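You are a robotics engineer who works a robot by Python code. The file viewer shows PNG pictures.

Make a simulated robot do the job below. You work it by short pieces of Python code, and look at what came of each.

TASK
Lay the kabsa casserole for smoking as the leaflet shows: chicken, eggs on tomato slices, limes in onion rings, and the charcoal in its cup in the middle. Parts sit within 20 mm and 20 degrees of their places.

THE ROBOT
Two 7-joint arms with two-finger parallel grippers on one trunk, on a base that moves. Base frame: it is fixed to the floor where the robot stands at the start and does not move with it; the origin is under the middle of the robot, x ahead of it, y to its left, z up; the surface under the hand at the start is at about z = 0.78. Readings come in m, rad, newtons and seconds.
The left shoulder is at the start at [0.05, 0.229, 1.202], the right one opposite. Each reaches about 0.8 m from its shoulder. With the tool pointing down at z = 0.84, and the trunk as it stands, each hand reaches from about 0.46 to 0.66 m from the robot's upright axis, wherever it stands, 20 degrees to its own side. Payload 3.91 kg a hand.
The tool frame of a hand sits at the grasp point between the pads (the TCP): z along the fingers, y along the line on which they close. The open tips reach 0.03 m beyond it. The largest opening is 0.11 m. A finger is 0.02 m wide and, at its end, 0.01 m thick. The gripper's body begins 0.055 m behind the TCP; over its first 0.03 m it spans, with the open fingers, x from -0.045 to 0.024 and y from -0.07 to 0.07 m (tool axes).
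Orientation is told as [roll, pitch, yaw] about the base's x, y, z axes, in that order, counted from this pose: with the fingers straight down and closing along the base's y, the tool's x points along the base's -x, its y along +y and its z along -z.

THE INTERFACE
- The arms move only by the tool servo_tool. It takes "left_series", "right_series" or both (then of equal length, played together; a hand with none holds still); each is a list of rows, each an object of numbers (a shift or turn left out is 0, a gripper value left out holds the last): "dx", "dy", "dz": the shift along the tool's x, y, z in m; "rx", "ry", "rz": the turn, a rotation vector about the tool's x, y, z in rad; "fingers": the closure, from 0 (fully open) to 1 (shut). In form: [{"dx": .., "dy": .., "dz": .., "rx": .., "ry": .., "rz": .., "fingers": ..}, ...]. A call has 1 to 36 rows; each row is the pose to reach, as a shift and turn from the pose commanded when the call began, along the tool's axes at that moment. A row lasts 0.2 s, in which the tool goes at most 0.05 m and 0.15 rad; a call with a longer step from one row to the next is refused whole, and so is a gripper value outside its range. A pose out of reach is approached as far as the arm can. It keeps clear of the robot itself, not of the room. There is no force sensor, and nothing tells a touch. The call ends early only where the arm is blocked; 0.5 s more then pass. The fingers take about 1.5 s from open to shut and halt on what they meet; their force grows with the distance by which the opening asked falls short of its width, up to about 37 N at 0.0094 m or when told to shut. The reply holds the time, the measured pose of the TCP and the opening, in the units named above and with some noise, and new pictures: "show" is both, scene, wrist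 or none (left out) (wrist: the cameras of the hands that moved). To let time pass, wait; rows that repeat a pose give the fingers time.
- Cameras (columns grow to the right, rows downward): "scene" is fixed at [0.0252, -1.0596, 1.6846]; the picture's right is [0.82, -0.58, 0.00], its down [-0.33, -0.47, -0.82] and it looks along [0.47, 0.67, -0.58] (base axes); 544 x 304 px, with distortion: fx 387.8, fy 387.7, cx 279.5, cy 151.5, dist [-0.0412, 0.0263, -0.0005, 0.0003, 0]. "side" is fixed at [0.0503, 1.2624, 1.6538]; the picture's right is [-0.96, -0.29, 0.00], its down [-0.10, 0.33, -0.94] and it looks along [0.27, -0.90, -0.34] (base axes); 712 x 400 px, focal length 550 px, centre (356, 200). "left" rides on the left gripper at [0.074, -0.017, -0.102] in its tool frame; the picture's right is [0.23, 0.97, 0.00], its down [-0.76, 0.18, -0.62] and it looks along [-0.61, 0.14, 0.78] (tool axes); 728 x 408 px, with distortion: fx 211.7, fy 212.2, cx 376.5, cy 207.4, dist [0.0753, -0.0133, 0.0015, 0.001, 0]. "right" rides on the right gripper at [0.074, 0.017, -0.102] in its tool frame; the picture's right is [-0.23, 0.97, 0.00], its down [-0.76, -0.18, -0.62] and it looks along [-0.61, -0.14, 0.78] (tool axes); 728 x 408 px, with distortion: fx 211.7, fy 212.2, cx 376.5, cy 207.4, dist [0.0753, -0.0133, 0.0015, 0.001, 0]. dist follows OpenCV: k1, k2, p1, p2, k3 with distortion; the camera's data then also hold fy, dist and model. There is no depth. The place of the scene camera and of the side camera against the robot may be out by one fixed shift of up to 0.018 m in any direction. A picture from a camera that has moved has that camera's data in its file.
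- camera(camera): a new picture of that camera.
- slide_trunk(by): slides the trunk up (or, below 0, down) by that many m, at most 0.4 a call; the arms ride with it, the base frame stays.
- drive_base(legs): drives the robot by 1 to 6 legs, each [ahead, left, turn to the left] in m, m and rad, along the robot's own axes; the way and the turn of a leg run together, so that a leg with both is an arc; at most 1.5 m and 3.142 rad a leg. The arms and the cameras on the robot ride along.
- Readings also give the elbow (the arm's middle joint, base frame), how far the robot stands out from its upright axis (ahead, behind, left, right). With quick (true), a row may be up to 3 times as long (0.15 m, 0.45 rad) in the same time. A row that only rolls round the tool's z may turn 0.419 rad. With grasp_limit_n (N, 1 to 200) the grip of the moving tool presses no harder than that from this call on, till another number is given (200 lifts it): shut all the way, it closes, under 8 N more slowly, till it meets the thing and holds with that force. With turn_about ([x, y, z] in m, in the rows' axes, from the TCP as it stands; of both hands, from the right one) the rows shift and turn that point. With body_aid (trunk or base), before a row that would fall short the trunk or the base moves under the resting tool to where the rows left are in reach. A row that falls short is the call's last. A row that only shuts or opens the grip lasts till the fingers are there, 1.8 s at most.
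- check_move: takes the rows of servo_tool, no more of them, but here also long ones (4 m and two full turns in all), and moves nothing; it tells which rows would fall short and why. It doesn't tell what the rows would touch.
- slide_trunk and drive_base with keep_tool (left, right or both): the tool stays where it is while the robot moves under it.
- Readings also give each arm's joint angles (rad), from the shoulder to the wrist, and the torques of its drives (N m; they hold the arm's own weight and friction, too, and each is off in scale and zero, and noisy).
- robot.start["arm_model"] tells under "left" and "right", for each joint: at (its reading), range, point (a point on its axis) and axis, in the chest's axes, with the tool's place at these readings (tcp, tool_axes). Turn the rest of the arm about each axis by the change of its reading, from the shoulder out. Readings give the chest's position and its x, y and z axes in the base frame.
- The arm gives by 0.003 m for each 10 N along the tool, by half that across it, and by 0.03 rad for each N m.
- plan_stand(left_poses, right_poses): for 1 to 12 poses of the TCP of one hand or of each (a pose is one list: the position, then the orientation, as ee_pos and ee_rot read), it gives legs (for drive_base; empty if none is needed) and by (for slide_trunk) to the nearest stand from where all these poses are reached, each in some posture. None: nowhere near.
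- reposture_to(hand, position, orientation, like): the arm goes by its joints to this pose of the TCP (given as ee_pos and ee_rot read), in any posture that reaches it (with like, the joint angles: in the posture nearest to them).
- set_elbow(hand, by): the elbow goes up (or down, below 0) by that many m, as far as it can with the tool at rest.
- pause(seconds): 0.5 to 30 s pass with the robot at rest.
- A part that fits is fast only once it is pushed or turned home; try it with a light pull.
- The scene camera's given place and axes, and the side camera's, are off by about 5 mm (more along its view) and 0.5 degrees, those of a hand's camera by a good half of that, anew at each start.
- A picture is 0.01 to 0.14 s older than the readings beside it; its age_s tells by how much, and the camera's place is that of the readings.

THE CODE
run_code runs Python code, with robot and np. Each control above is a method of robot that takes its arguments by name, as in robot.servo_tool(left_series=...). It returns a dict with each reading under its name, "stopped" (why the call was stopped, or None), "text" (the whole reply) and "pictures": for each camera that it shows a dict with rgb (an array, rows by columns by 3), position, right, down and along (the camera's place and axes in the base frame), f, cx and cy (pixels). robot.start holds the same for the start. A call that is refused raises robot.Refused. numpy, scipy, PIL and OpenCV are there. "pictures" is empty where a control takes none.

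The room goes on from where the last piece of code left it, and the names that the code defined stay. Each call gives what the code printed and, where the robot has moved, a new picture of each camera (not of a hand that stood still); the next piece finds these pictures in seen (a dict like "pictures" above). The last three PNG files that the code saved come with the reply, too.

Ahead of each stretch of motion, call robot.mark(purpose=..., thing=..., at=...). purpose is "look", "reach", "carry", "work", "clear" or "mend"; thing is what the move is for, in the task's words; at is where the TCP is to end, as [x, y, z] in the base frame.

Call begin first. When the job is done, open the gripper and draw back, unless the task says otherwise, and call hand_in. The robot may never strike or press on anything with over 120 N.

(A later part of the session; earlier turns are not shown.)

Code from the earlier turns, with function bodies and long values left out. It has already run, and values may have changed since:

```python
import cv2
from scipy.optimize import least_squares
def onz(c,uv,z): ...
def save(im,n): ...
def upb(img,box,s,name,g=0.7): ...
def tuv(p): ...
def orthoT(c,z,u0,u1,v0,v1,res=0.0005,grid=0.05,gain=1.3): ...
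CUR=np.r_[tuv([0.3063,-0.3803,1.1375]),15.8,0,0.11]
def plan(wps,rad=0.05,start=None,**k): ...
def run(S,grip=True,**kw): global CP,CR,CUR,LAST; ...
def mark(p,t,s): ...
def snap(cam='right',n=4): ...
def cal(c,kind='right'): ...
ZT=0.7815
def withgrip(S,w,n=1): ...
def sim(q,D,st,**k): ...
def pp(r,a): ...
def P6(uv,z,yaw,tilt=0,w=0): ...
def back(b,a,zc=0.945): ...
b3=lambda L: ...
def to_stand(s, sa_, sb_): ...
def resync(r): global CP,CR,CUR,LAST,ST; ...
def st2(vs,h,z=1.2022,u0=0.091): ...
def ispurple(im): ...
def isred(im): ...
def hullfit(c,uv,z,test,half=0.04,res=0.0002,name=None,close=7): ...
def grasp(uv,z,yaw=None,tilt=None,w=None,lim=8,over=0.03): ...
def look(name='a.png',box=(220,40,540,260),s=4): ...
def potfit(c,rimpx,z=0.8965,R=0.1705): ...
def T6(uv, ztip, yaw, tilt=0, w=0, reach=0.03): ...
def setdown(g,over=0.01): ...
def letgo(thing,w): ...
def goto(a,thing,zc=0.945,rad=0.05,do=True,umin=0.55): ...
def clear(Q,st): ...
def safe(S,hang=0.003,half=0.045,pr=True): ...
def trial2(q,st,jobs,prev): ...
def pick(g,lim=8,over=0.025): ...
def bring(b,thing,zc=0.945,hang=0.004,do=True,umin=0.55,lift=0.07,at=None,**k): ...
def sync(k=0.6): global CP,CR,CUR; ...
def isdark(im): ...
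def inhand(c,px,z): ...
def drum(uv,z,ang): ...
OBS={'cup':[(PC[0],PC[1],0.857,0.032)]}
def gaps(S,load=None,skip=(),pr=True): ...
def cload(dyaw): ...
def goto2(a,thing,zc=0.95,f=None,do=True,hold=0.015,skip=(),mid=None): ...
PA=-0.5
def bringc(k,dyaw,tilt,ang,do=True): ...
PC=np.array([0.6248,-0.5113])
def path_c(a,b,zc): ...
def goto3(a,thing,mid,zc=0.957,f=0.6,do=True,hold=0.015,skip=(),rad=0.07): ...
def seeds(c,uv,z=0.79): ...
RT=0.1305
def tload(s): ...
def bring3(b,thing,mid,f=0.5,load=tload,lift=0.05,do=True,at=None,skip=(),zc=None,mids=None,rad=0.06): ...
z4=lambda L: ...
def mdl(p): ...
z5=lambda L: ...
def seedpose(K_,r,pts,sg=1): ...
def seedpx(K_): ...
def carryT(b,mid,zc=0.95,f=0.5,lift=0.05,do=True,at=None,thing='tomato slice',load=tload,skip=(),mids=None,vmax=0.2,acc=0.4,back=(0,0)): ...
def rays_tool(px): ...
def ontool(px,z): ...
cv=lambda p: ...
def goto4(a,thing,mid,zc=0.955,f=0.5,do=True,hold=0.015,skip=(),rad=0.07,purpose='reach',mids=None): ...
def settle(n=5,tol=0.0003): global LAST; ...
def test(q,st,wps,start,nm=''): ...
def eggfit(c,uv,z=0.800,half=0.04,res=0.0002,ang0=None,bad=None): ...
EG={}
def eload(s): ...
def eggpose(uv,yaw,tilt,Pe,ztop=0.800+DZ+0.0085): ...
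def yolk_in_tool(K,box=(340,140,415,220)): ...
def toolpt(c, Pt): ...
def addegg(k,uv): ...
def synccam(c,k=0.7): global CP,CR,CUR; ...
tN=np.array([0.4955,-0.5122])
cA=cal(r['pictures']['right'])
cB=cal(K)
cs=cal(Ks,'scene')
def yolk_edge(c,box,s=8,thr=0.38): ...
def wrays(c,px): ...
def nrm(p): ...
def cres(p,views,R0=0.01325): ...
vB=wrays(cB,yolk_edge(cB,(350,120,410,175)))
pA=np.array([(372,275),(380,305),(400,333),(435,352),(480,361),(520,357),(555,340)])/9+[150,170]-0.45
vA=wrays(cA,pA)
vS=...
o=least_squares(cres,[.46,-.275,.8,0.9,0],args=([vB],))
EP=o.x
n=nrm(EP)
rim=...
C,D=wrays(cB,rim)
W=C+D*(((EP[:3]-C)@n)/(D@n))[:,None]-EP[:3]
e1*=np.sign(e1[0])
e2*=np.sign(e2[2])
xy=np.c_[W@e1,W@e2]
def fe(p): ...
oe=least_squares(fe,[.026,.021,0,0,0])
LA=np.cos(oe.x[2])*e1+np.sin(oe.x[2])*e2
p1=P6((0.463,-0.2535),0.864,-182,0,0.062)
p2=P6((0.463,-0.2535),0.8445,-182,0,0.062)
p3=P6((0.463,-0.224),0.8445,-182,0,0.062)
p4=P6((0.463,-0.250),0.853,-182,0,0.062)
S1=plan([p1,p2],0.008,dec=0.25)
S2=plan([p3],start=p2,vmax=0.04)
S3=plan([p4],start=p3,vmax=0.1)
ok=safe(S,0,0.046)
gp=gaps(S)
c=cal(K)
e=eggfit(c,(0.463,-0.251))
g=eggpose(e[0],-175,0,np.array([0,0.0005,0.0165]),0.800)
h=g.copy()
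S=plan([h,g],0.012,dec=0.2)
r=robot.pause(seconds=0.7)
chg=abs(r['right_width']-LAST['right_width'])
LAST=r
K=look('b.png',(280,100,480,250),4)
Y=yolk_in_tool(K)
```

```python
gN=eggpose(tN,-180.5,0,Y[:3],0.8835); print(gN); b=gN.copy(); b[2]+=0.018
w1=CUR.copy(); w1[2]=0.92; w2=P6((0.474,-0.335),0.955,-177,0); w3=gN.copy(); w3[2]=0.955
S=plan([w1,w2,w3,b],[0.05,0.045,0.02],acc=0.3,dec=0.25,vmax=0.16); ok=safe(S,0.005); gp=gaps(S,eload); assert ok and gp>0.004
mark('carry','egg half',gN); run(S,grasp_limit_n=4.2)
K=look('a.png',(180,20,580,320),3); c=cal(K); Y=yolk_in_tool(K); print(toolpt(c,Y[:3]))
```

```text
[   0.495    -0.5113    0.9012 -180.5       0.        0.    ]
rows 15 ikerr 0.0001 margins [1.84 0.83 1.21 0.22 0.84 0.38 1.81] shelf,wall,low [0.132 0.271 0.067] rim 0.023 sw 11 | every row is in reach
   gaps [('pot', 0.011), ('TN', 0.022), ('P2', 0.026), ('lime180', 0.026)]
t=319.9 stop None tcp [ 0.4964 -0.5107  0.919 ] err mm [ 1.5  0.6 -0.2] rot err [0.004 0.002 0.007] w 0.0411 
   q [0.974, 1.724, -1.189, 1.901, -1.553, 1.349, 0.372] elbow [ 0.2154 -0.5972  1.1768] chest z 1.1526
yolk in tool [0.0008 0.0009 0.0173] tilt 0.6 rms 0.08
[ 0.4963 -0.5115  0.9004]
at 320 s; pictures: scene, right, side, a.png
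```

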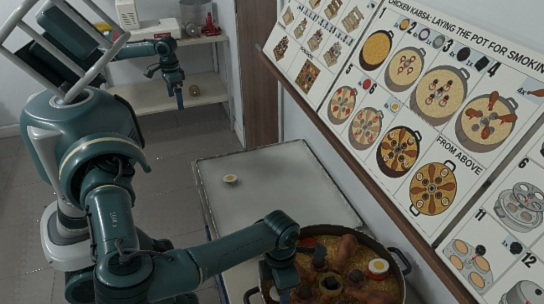

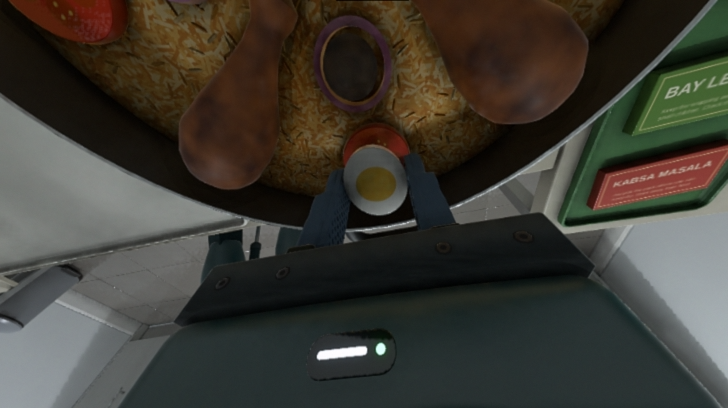

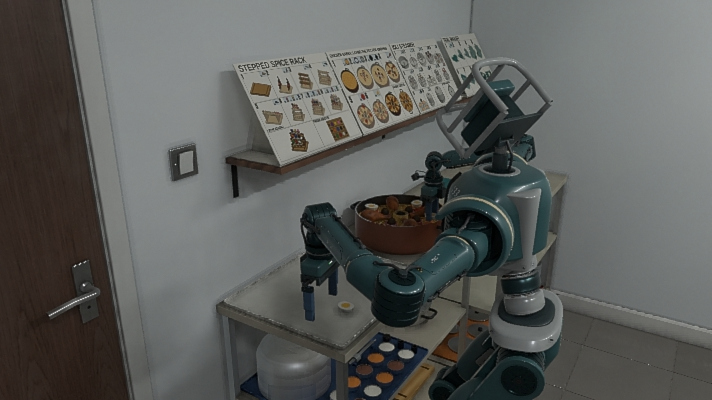

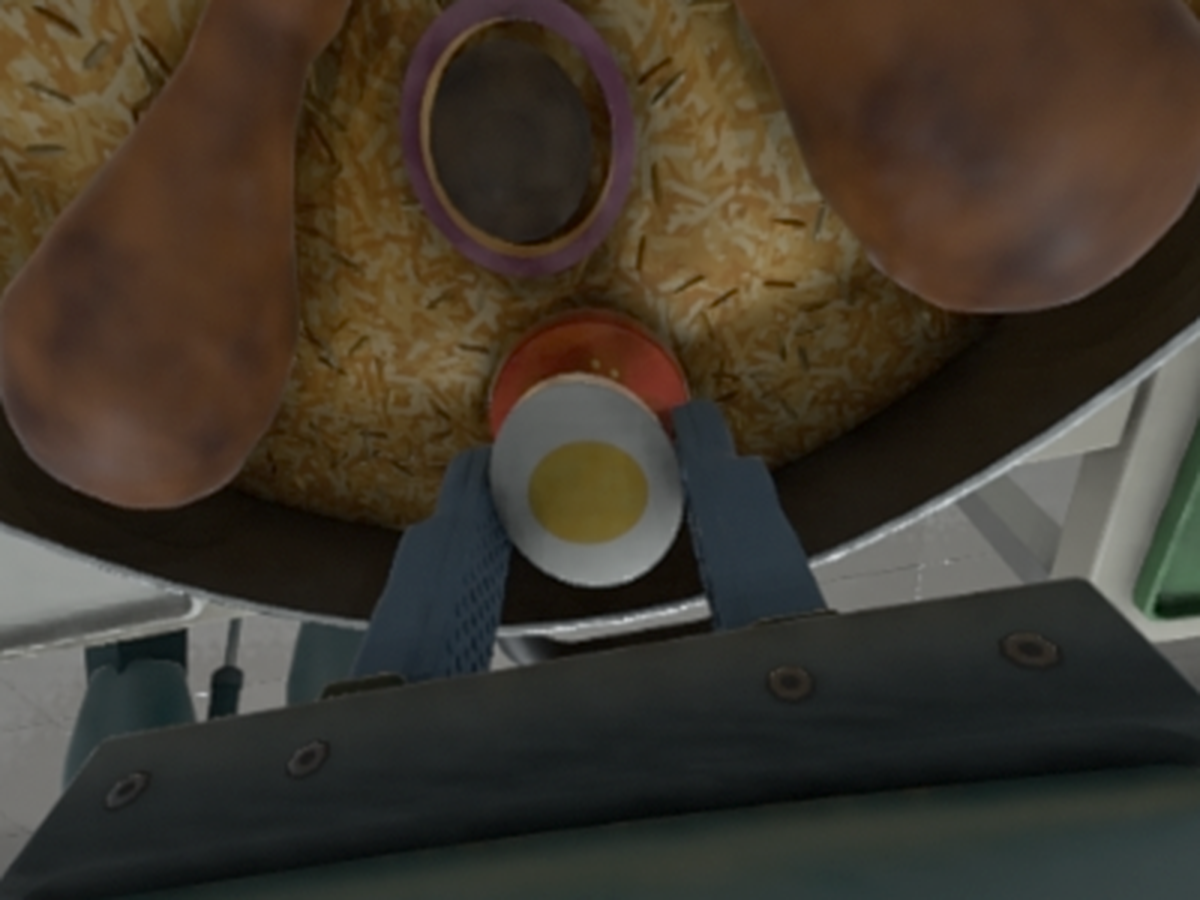

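```python
ew=toolpt(c,Y[:3]); g=CUR.copy(); g[:2]+=(tN-ew[:2])*0.7; g[2]+=0.8833-ew[2]; print(g)
setdown(g); letgo('egg half',0.058); K=look('b.png',(280,100,480,250),4); c=cal(K); Y=yolk_in_tool(K); ew=toolpt(c,Y[:3]); print(ew)
addegg('EN',ew)
a=T6(EG['E4'][0],ZT+0.04,-192,0,0.058)
S=goto4(a,'egg half',(0.50,-0.25),zc=0.953,f=0.45,skip=('TN','EN'),rad=0.07,do=False)
Q,E_=sim(np.array(LAST['right_joint angles']),S,ST); tL=np.array([0.6266,-0.3795])
g=P6(a[:2],0.8165,-192)
for yaw in (-90.5,-270.5):
    test(Q[-1],ST,[g,P6(a[:2],0.88,-192),P6((0.59,-0.27),0.955,-192+(yaw+192)*0.8),P6(tL,0.955,yaw),P6(tL,0.9,yaw)],a,'left %d'%yaw)
```

```text
[   0.4944   -0.5118    0.9021 -180.5       0.        0.    ]
t=320.8 stop None tcp [ 0.4949 -0.5104  0.9029] err mm [0.5 1.3 0.8] rot err [0.003 0.002 0.007] w 0.0411 
   q [0.949, 1.716, -1.215, 1.894, -1.571, 1.302, 0.375] elbow [ 0.2212 -0.5952  1.1738] chest z 1.1526
t=321.4 stop None tcp [ 0.4949 -0.5105  0.9027] err mm [0.5 1.2 0.6] rot err [0.003 0.002 0.007] w 0.058 
   q [0.949, 1.716, -1.215, 1.894, -1.571, 1.3, 0.375] elbow [ 0.2212 -0.5952  1.1738] chest z 1.1526
yolk in tool [0.0005 0.0008 0.0189] tilt 0.4 rms 0.06
[ 0.4945 -0.5117  0.8829]
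rows 16 ikerr 0.0001 margins [1.82 0.49 1.2  0.33 0.82 0.22 1.29] shelf,wall,low [0.127 0.268 0.065] rim 0.025 sw -24 | every row is in reach
   gaps [('pot', 0.018), ('E4', 0.023), ('P2', 0.024), ('P1', 0.034)]
left -90               err 0.0001 margin [1.69 0.48 1.19 0.67 0.8  0.27 1.31] [0.026 0.188 0.079] sw -5 q4 1.58
left -270              err 0.0001 margin [1.82 0.48 1.19 0.67 0.8  0.16 0.77] [0.027 0.188 0.061] sw -15 q4 1.58
at 321 s; pictures: scene, right, side, b.png
```

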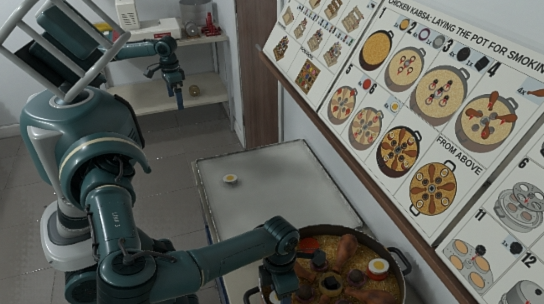

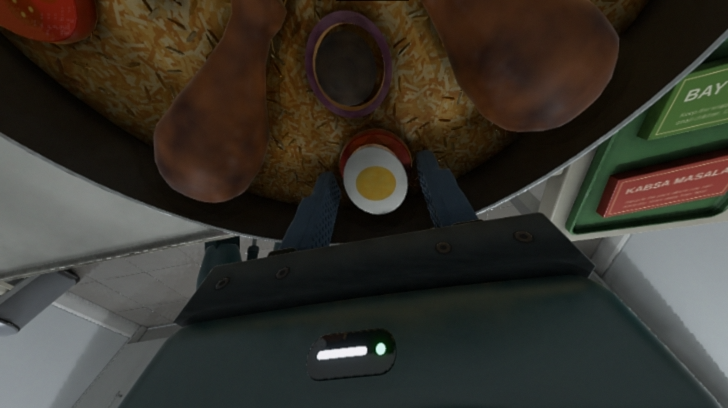

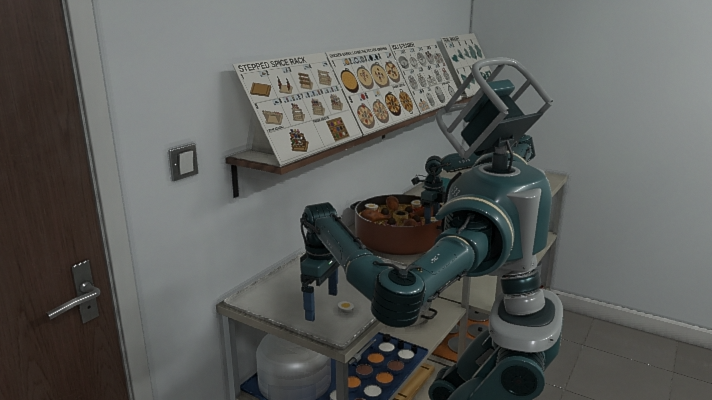

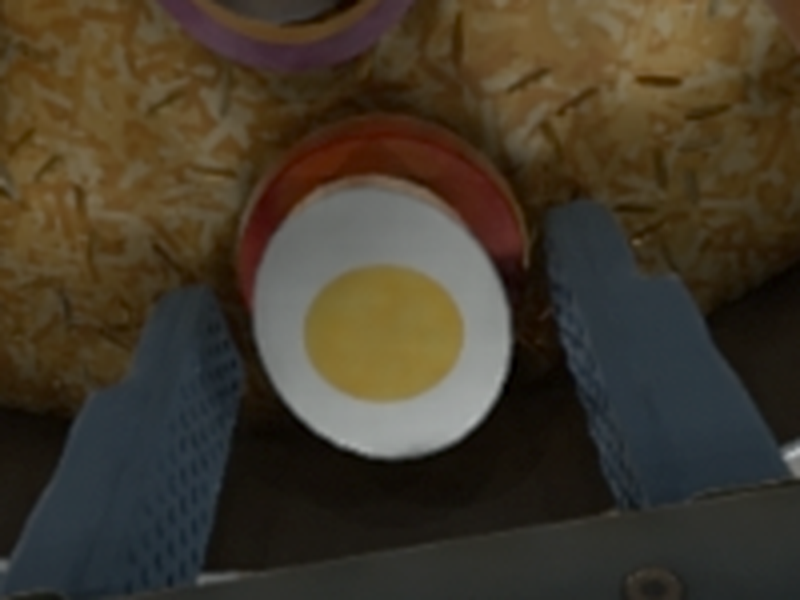

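```python
S=goto4(a,'egg half',(0.50,-0.25),zc=0.953,f=0.45,skip=('TN','EN'),rad=0.07)
K=look('a.png',(180,20,580,320),3); c=cal(K); e=eggfit(c,EG['E4'][0]); save(eggfit.vis,'c.png'); print('tcp by cam',toolpt(c,[0,0,0]))
```

```text
rows 16 ikerr 0.0001 margins [1.82 0.49 1.2  0.33 0.82 0.22 1.29] shelf,wall,low [0.127 0.268 0.065] rim 0.025 sw -24 | every row is in reach
   gaps [('pot', 0.018), ('E4', 0.023), ('P2', 0.024), ('P1', 0.034)]
t=325.0 stop None tcp [0.5021 0.0508 0.8521] err mm [-0.2  0.6  0.6] rot err [-0.003  0.006  0.002] w 0.058 
   q [1.15, 0.086, -1.405, 1.457, -1.998, 1.644, 1.71] elbow [ 0.4634 -0.2476  1.0269] chest z 1.1531
egg [0.5019 0.0498] size 0.052000000000000005 0.041600000000000005 axis -11.0 yolk d 0.0263
tcp by cam [0.5004 0.0499 0.8504]
at 325 s; pictures: scene, right, side, a.png, c.png
```

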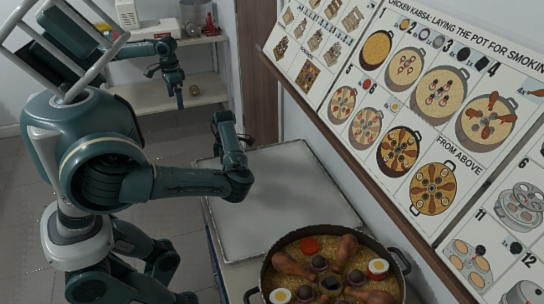

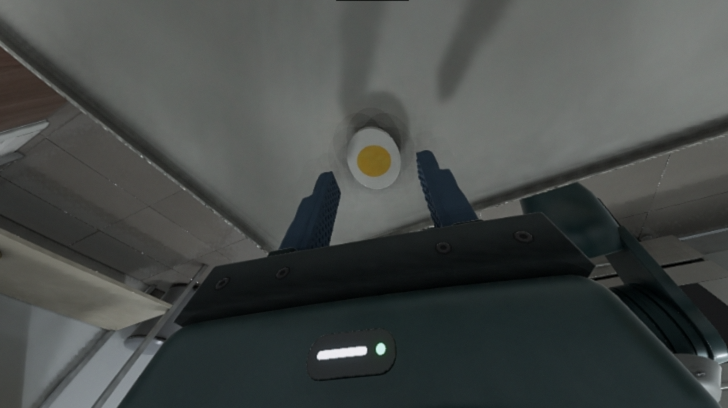

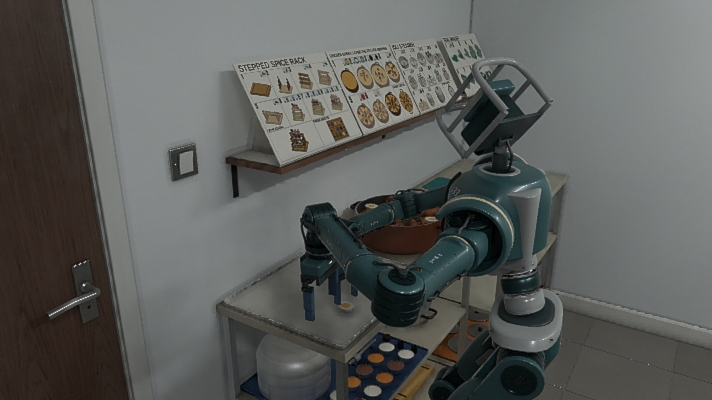

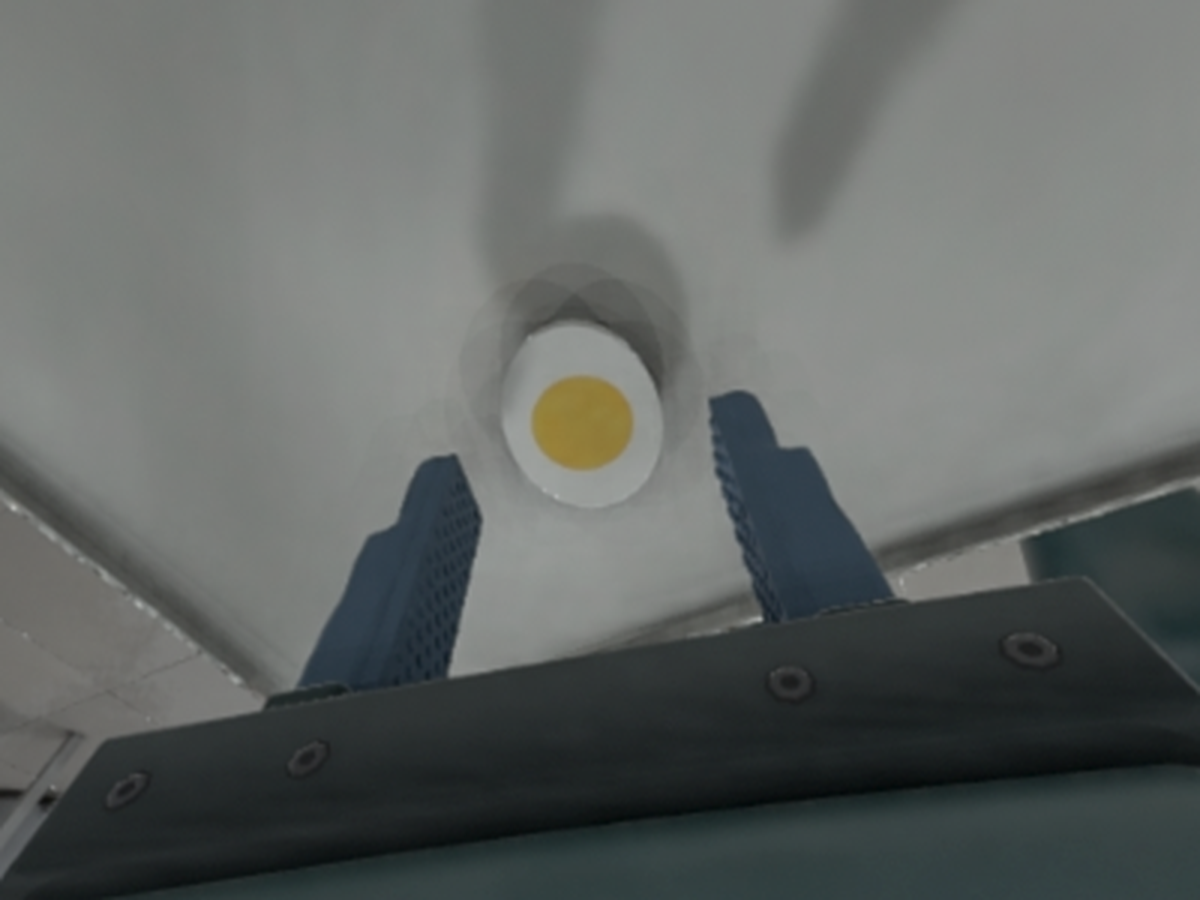

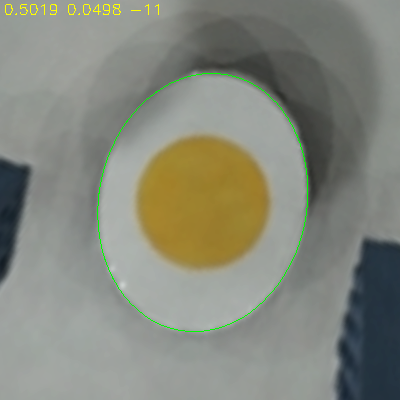

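```python
synccam(c,0.5); OBS.pop('E4')
g=eggpose(e[0],-191.5,0,np.array([0,0.0005,0.0165]),0.800); g[5]=0.058; print(g)
mark('reach','egg half',g); pick(g,5,over=0.022)
K=look('b.png',(280,100,480,250),4); Y=yolk_in_tool(K); w0=LAST['right_width']
assert 0.040<w0<0.0425 and abs(Y[0])<0.005
gL=eggpose(tL,-270.5,0,Y[:3],0.8835); print(gL); b=gL.copy(); b[2]+=0.018
w1=CUR.copy(); w1[2]=0.865; w2=P6((0.60,-0.28),0.953,-254,0); w3=gL.copy(); w3[2]=0.953
S=plan([w1,w2,w3,b],[0.04,0.045,0.02],acc=0.3,dec=0.25,vmax=0.17); ok=safe(S,0.005); gp=gaps(S,eload); assert ok and gp>0.004
mark('carry','egg half',gL); run(S,grasp_limit_n=4.2)
K=look('a.png',(180,20,580,320),3); c=cal(K); Y=yolk_in_tool(K); print(toolpt(c,Y[:3]))
```

```text
[   0.502     0.0503    0.8165 -191.5       0.        0.058 ]
t=327.5 stop None tcp [0.5018 0.0515 0.8163] err mm [-0.2  1.2 -0.2] rot err [-0.     0.006  0.001] w 0.0408 
   q [1.103, 0.079, -1.445, 1.407, -2.04, 1.574, 1.676] elbow [ 0.4554 -0.244   1.014 ] chest z 1.1531
yolk in tool [0.0006 0.0009 0.017 ] tilt 0.6 rms 0.05
[   0.6275   -0.3789    0.9005 -270.5       0.        0.    ]
rows 19 ikerr 0.0002 margins [1.8  0.49 1.12 0.69 0.82 0.23 0.81] shelf,wall,low [0.026 0.188 0.067] rim 0.014 sw -12 | every row is in reach
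   gaps [('pot', 0.008), ('TL', 0.021), ('lime90', 0.028), ('P3', 0.042)]
t=331.6 stop None tcp [ 0.6298 -0.377   0.9193] err mm [2.3 2.  0.8] rot err [-0.001  0.007  0.003] w 0.0408 
   q [1.068, 1.087, -1.019, 1.571, -1.799, 1.674, 2.164] elbow [ 0.3699 -0.5269  1.0883] chest z 1.1531
yolk in tool [0.0005 0.001  0.017 ] tilt 0.7 rms 0.06
[ 0.6285 -0.376   0.9022]
at 332 s; pictures: scene, right, side, b.png, a.png
```

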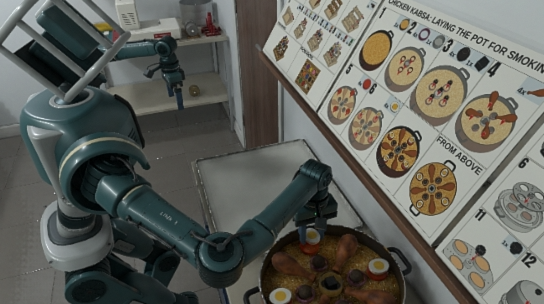

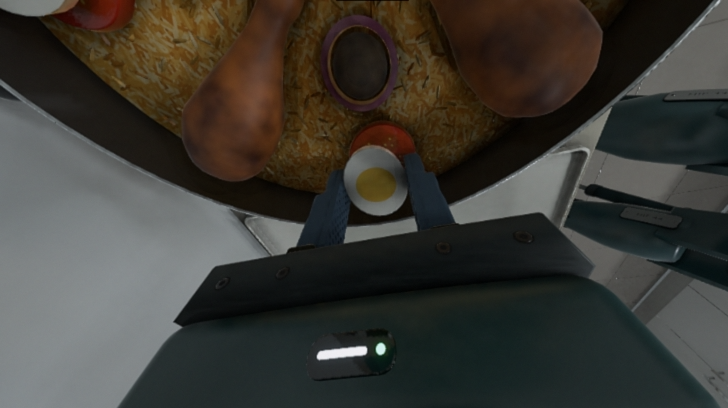

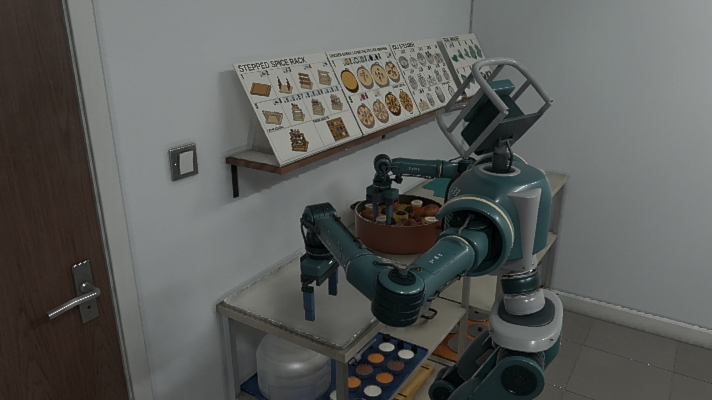

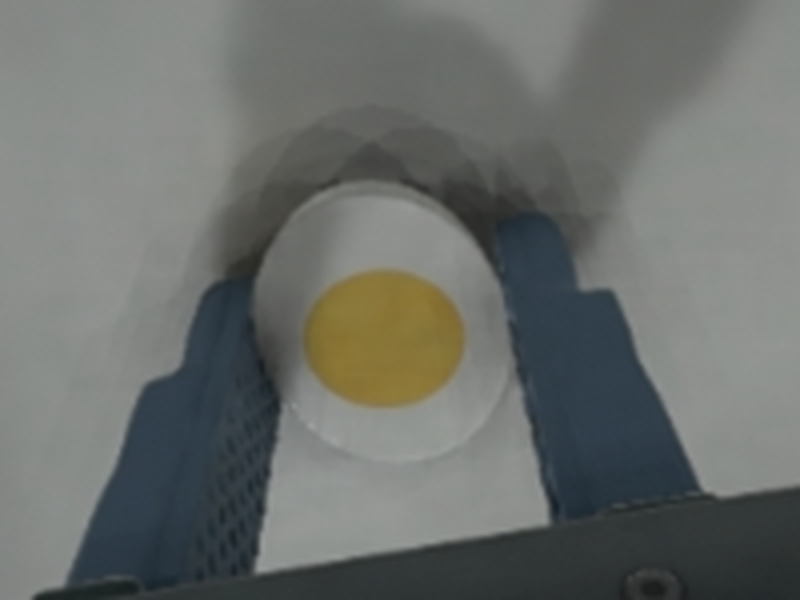

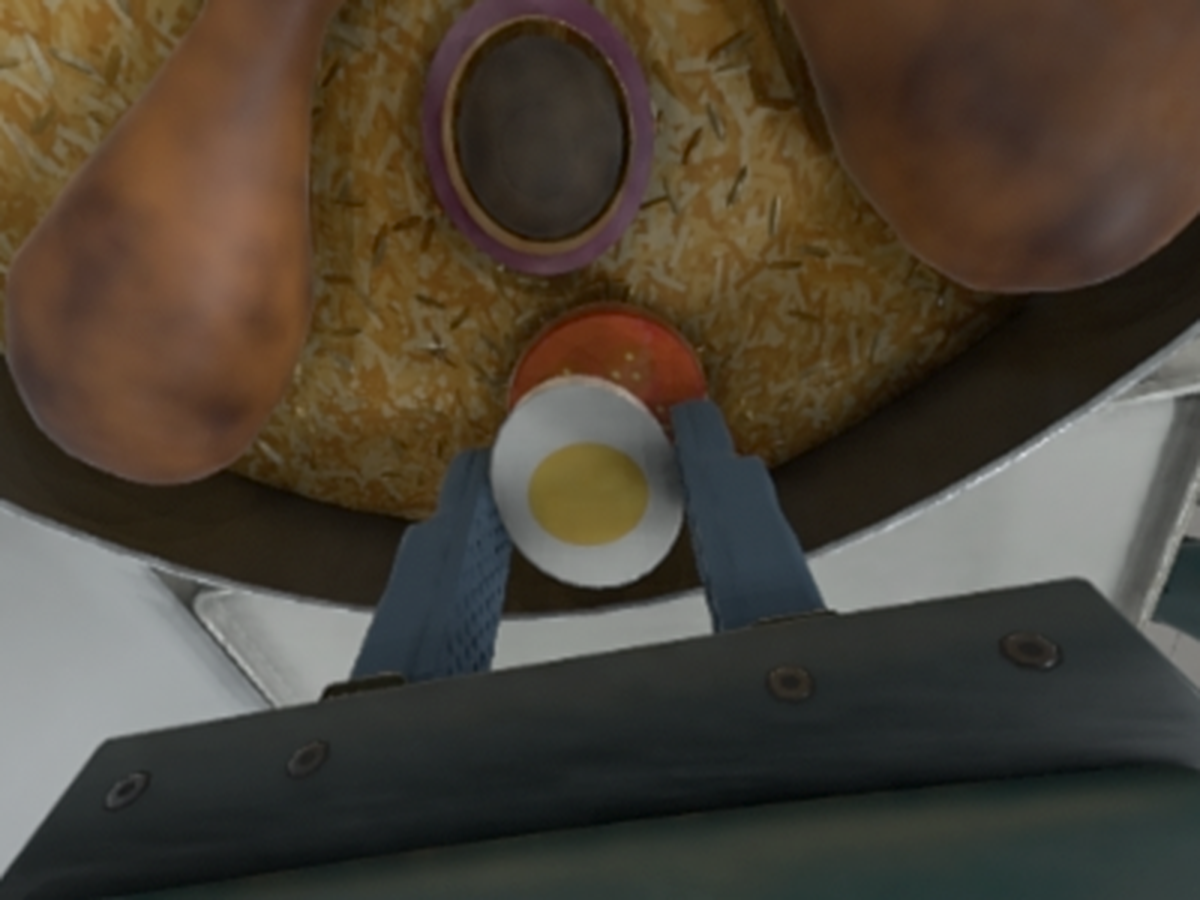

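```python
W=tuv(onz(c,cv([(512,395),(523,360),(560,322),(605,309),(655,319),(693,352),(707,395)]),0.8645))[:,:2]
o=least_squares(lambda p:np.linalg.norm(W-p,axis=1)-0.026,tL); print(o.x,(o.fun*1000).round(1))
ew=toolpt(c,Y[:3]); d=o.x-ew[:2]; print(d); assert np.abs(d).max()<0.009
g=CUR.copy(); g[:2]+=d*0.8; g[2]+=0.8833-ew[2]; print(g)
setdown(g); letgo('egg half',0.058); K=look('a.png',(180,20,580,320),3); c=cal(K); Y=yolk_in_tool(K); ew=toolpt(c,Y[:3]); print(ew); addegg('EL',ew)
```

```text
[ 0.6222 -0.3774] [-0.2 -0.1  0.1  0.1 -0.1 -0.1 -0.1]
[-0.0063 -0.0014]
[   0.6225   -0.3801    0.8996 -270.5       0.        0.    ]
t=332.5 stop None tcp [ 0.6251 -0.3783  0.8994] err mm [ 2.6  1.8 -0.2] rot err [-0.001  0.006  0.003] w 0.0408 
   q [1.054, 1.107, -1.07, 1.587, -1.796, 1.611, 2.173] elbow [ 0.3667 -0.5299  1.0865] chest z 1.1527
t=333.1 stop None tcp [ 0.6248 -0.3784  0.8993] err mm [ 2.4  1.7 -0.3] rot err [-0.001  0.006  0.003] w 0.0576 
   q [1.054, 1.107, -1.068, 1.587, -1.796, 1.611, 2.173] elbow [ 0.3667 -0.5299  1.0865] chest z 1.1527
yolk in tool [0.0007 0.0009 0.0167] tilt -0.1 rms 0.05
[ 0.6227 -0.3778  0.8838]
at 333 s; pictures: scene, right, side, a.png
```

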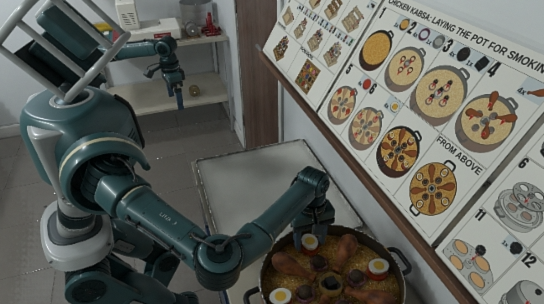

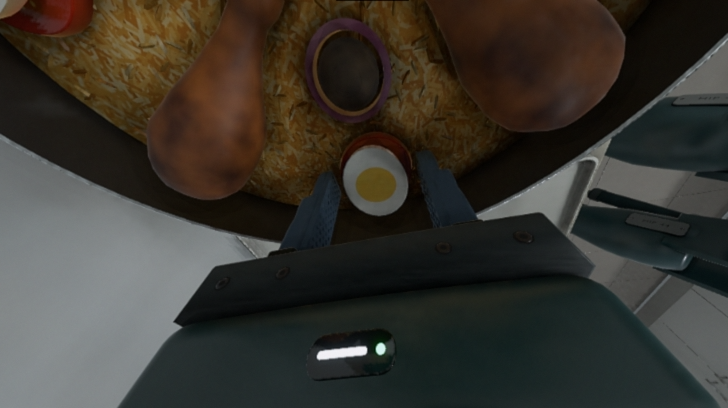

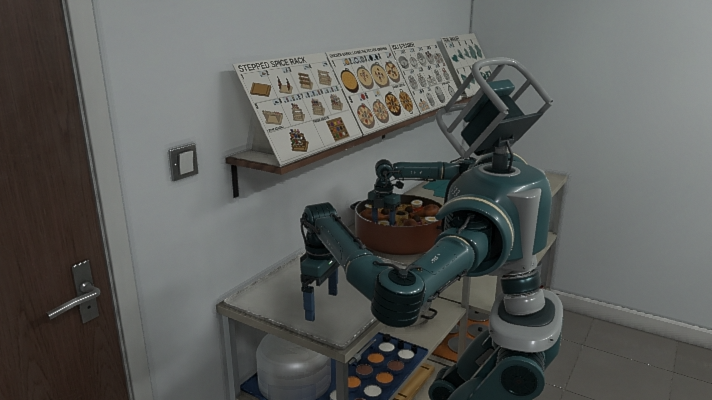

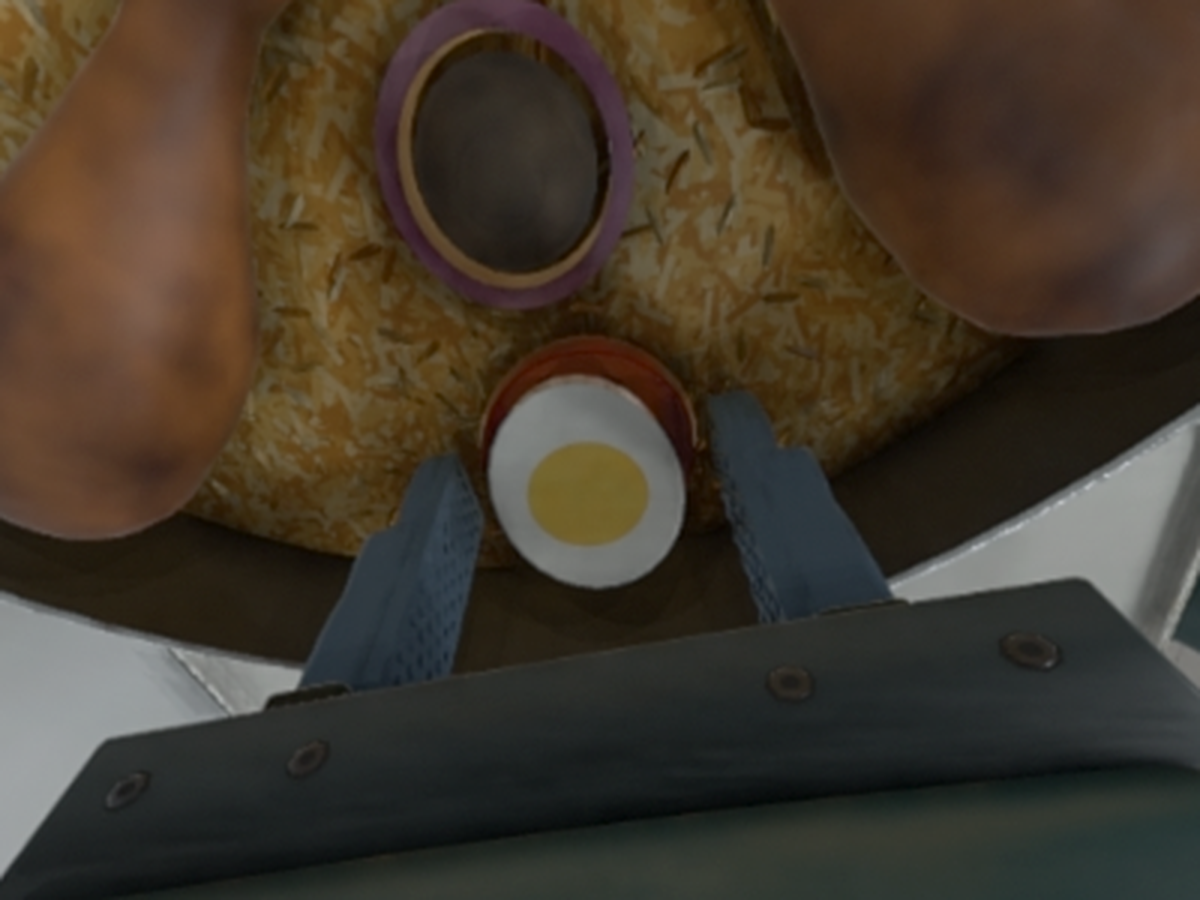

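```python
b=CUR.copy(); w1=b.copy(); w1[2]=0.955; a=P6((0.45,-0.24),1.0,-225,0,0.11)
S=plan([w1,a],0.025); i=int(np.argmax(S[:,2]>0.945)); S[:i+1,5]=b[5]; S[i+1:,5]=0.11
ok=safe(S,0,0.07); gp=gaps(S,skip=('TL','EL')); print(S.round(3)); assert ok and gp>0.004
mark('clear','egg half',a); run(S,grasp_limit_n=200)
Ks=snap('scene',8); cs=cal(Ks,'scene'); Kside=snap('side',8)
upb(Ks['rgb'],(235,205,425,304),6,'a.png',0.7); upb(Kside['rgb'],(340,175,460,265),9,'b.png',0.7)
im=orthoT(cs,0.878,PC[0]-.2,PC[0]+.2,PC[1]-.2,PC[1]+.2,0.0005,0,1.0); im=np.clip(im*1.8,0,255).astype(np.uint8).copy()
def px_(p): return (int((PC[1]+.2-p[1])/0.0005),int((PC[0]+.2-p[0])/0.0005))
for ang in (0,90,180,-90):
    for rr_ in (0.069,RT): cv2.circle(im,px_(pp(rr_,ang+PA)),40,(0,255,0),1)
    cv2.line(im,px_(pp(0.04,ang+45+PA)),px_(pp(0.16,ang+45+PA)),(0,255,255),1)
cv2.circle(im,px_(PC),40,(0,255,0),1); save(im,'c.png')
```

```text
rows 10 ikerr 0.0001 margins [1.77 1.39 1.5  0.18 1.08 0.14 0.81] shelf,wall,low [0.033 0.193 0.08 ] rim 0.028 sw -15 | every row is in reach
   gaps [('pot', 0.016), ('P2', 0.032), ('P3', 0.035), ('lime90', 0.04)]
[[   0.622   -0.38     0.912 -270.5      0.       0.058]
 [   0.619   -0.378    0.947 -269.684    0.       0.058]
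 [   0.593   -0.356    0.963 -262.8      0.       0.11 ]
 [   0.566   -0.334    0.97  -255.571    0.       0.11 ]
 [   0.538   -0.312    0.977 -248.342    0.       0.11 ]
 [   0.511   -0.29     0.984 -241.113    0.       0.11 ]
 [   0.485   -0.269    0.991 -234.274    0.       0.11 ]
 [   0.466   -0.253    0.996 -229.245    0.       0.11 ]
 [   0.454   -0.244    0.999 -226.156    0.       0.11 ]
 [   0.45    -0.24     1.    -225.       0.       0.11 ]]
t=335.5 stop None tcp [ 0.4508 -0.2391  1.0008] err mm [0.8 0.9 0.8] rot err [-0.004  0.007  0.006] w 0.1098 
   q [1.23, 1.063, -1.052, 2.332, -1.536, 1.847, 2.19] elbow [ 0.3868 -0.5198  1.1109] chest z 1.1564
at 336 s; pictures: scene, right, side, a.png, b.png, c.png
```

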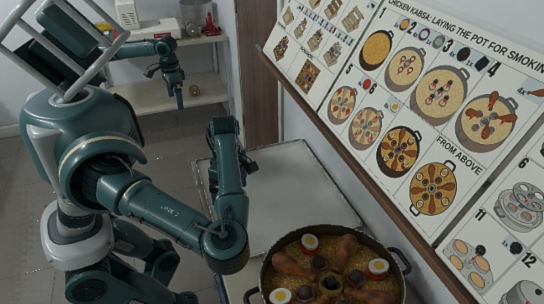

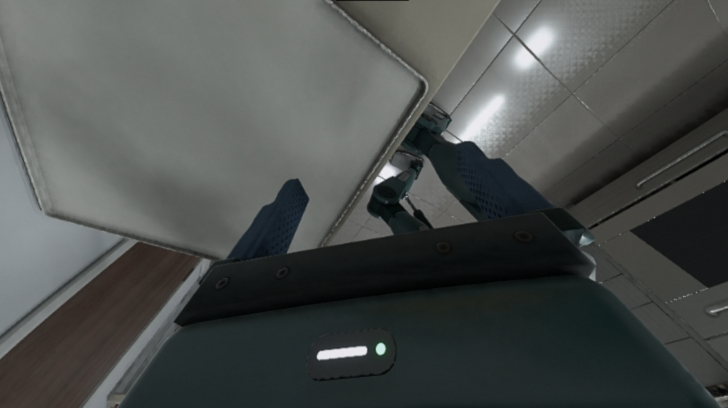

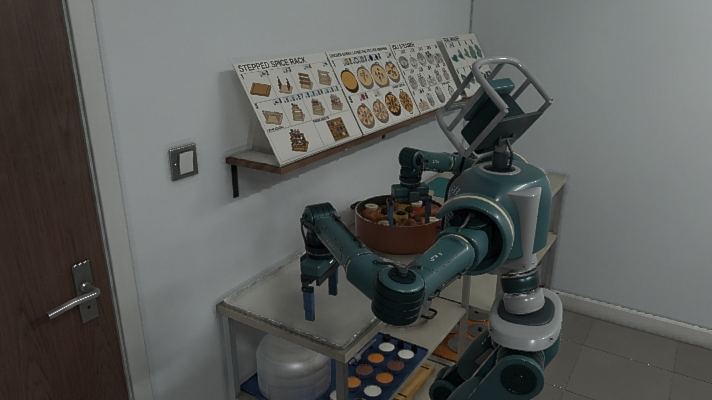

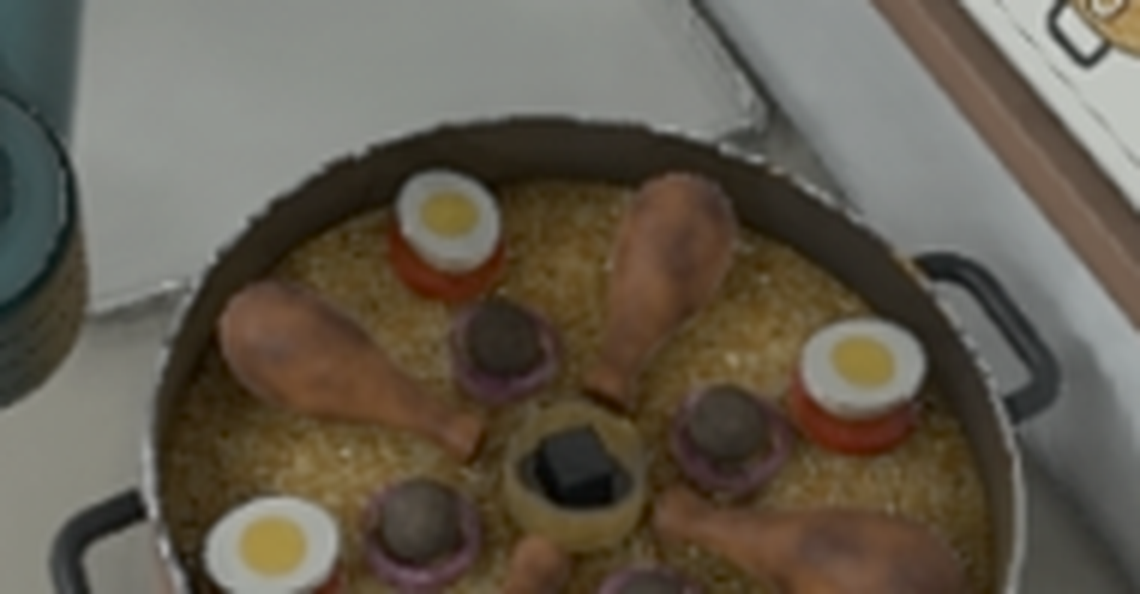

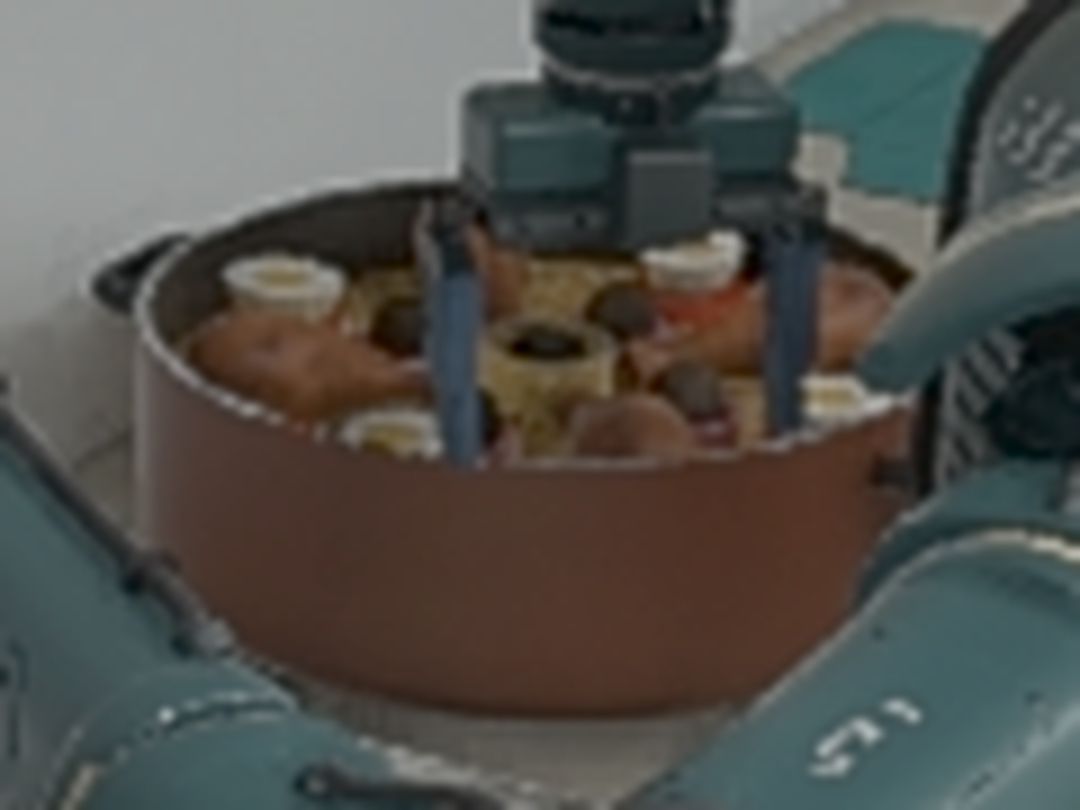

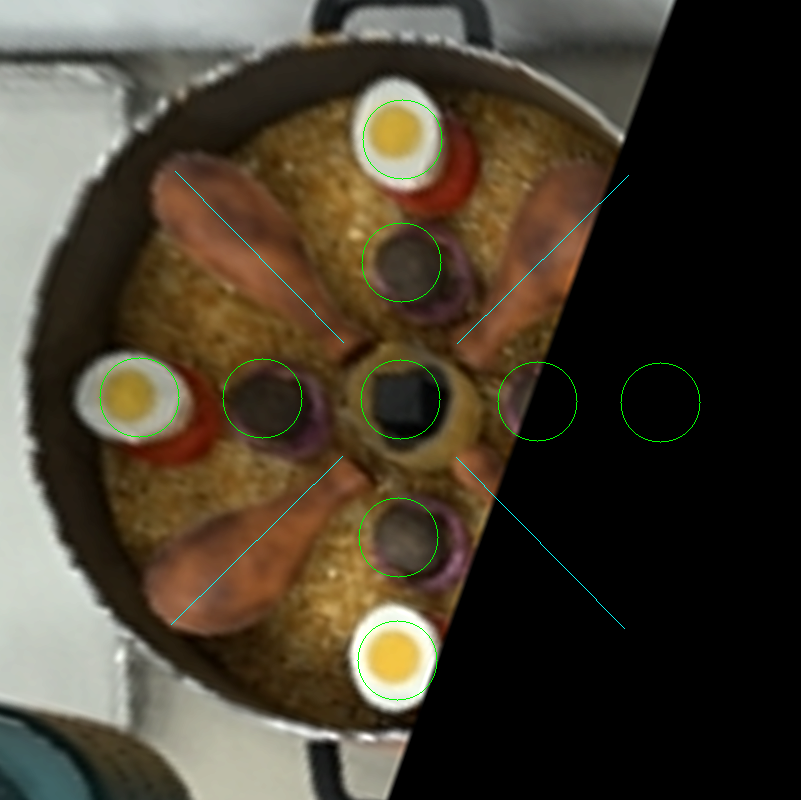

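Request:
hand_in()

```text
Handed in.
```

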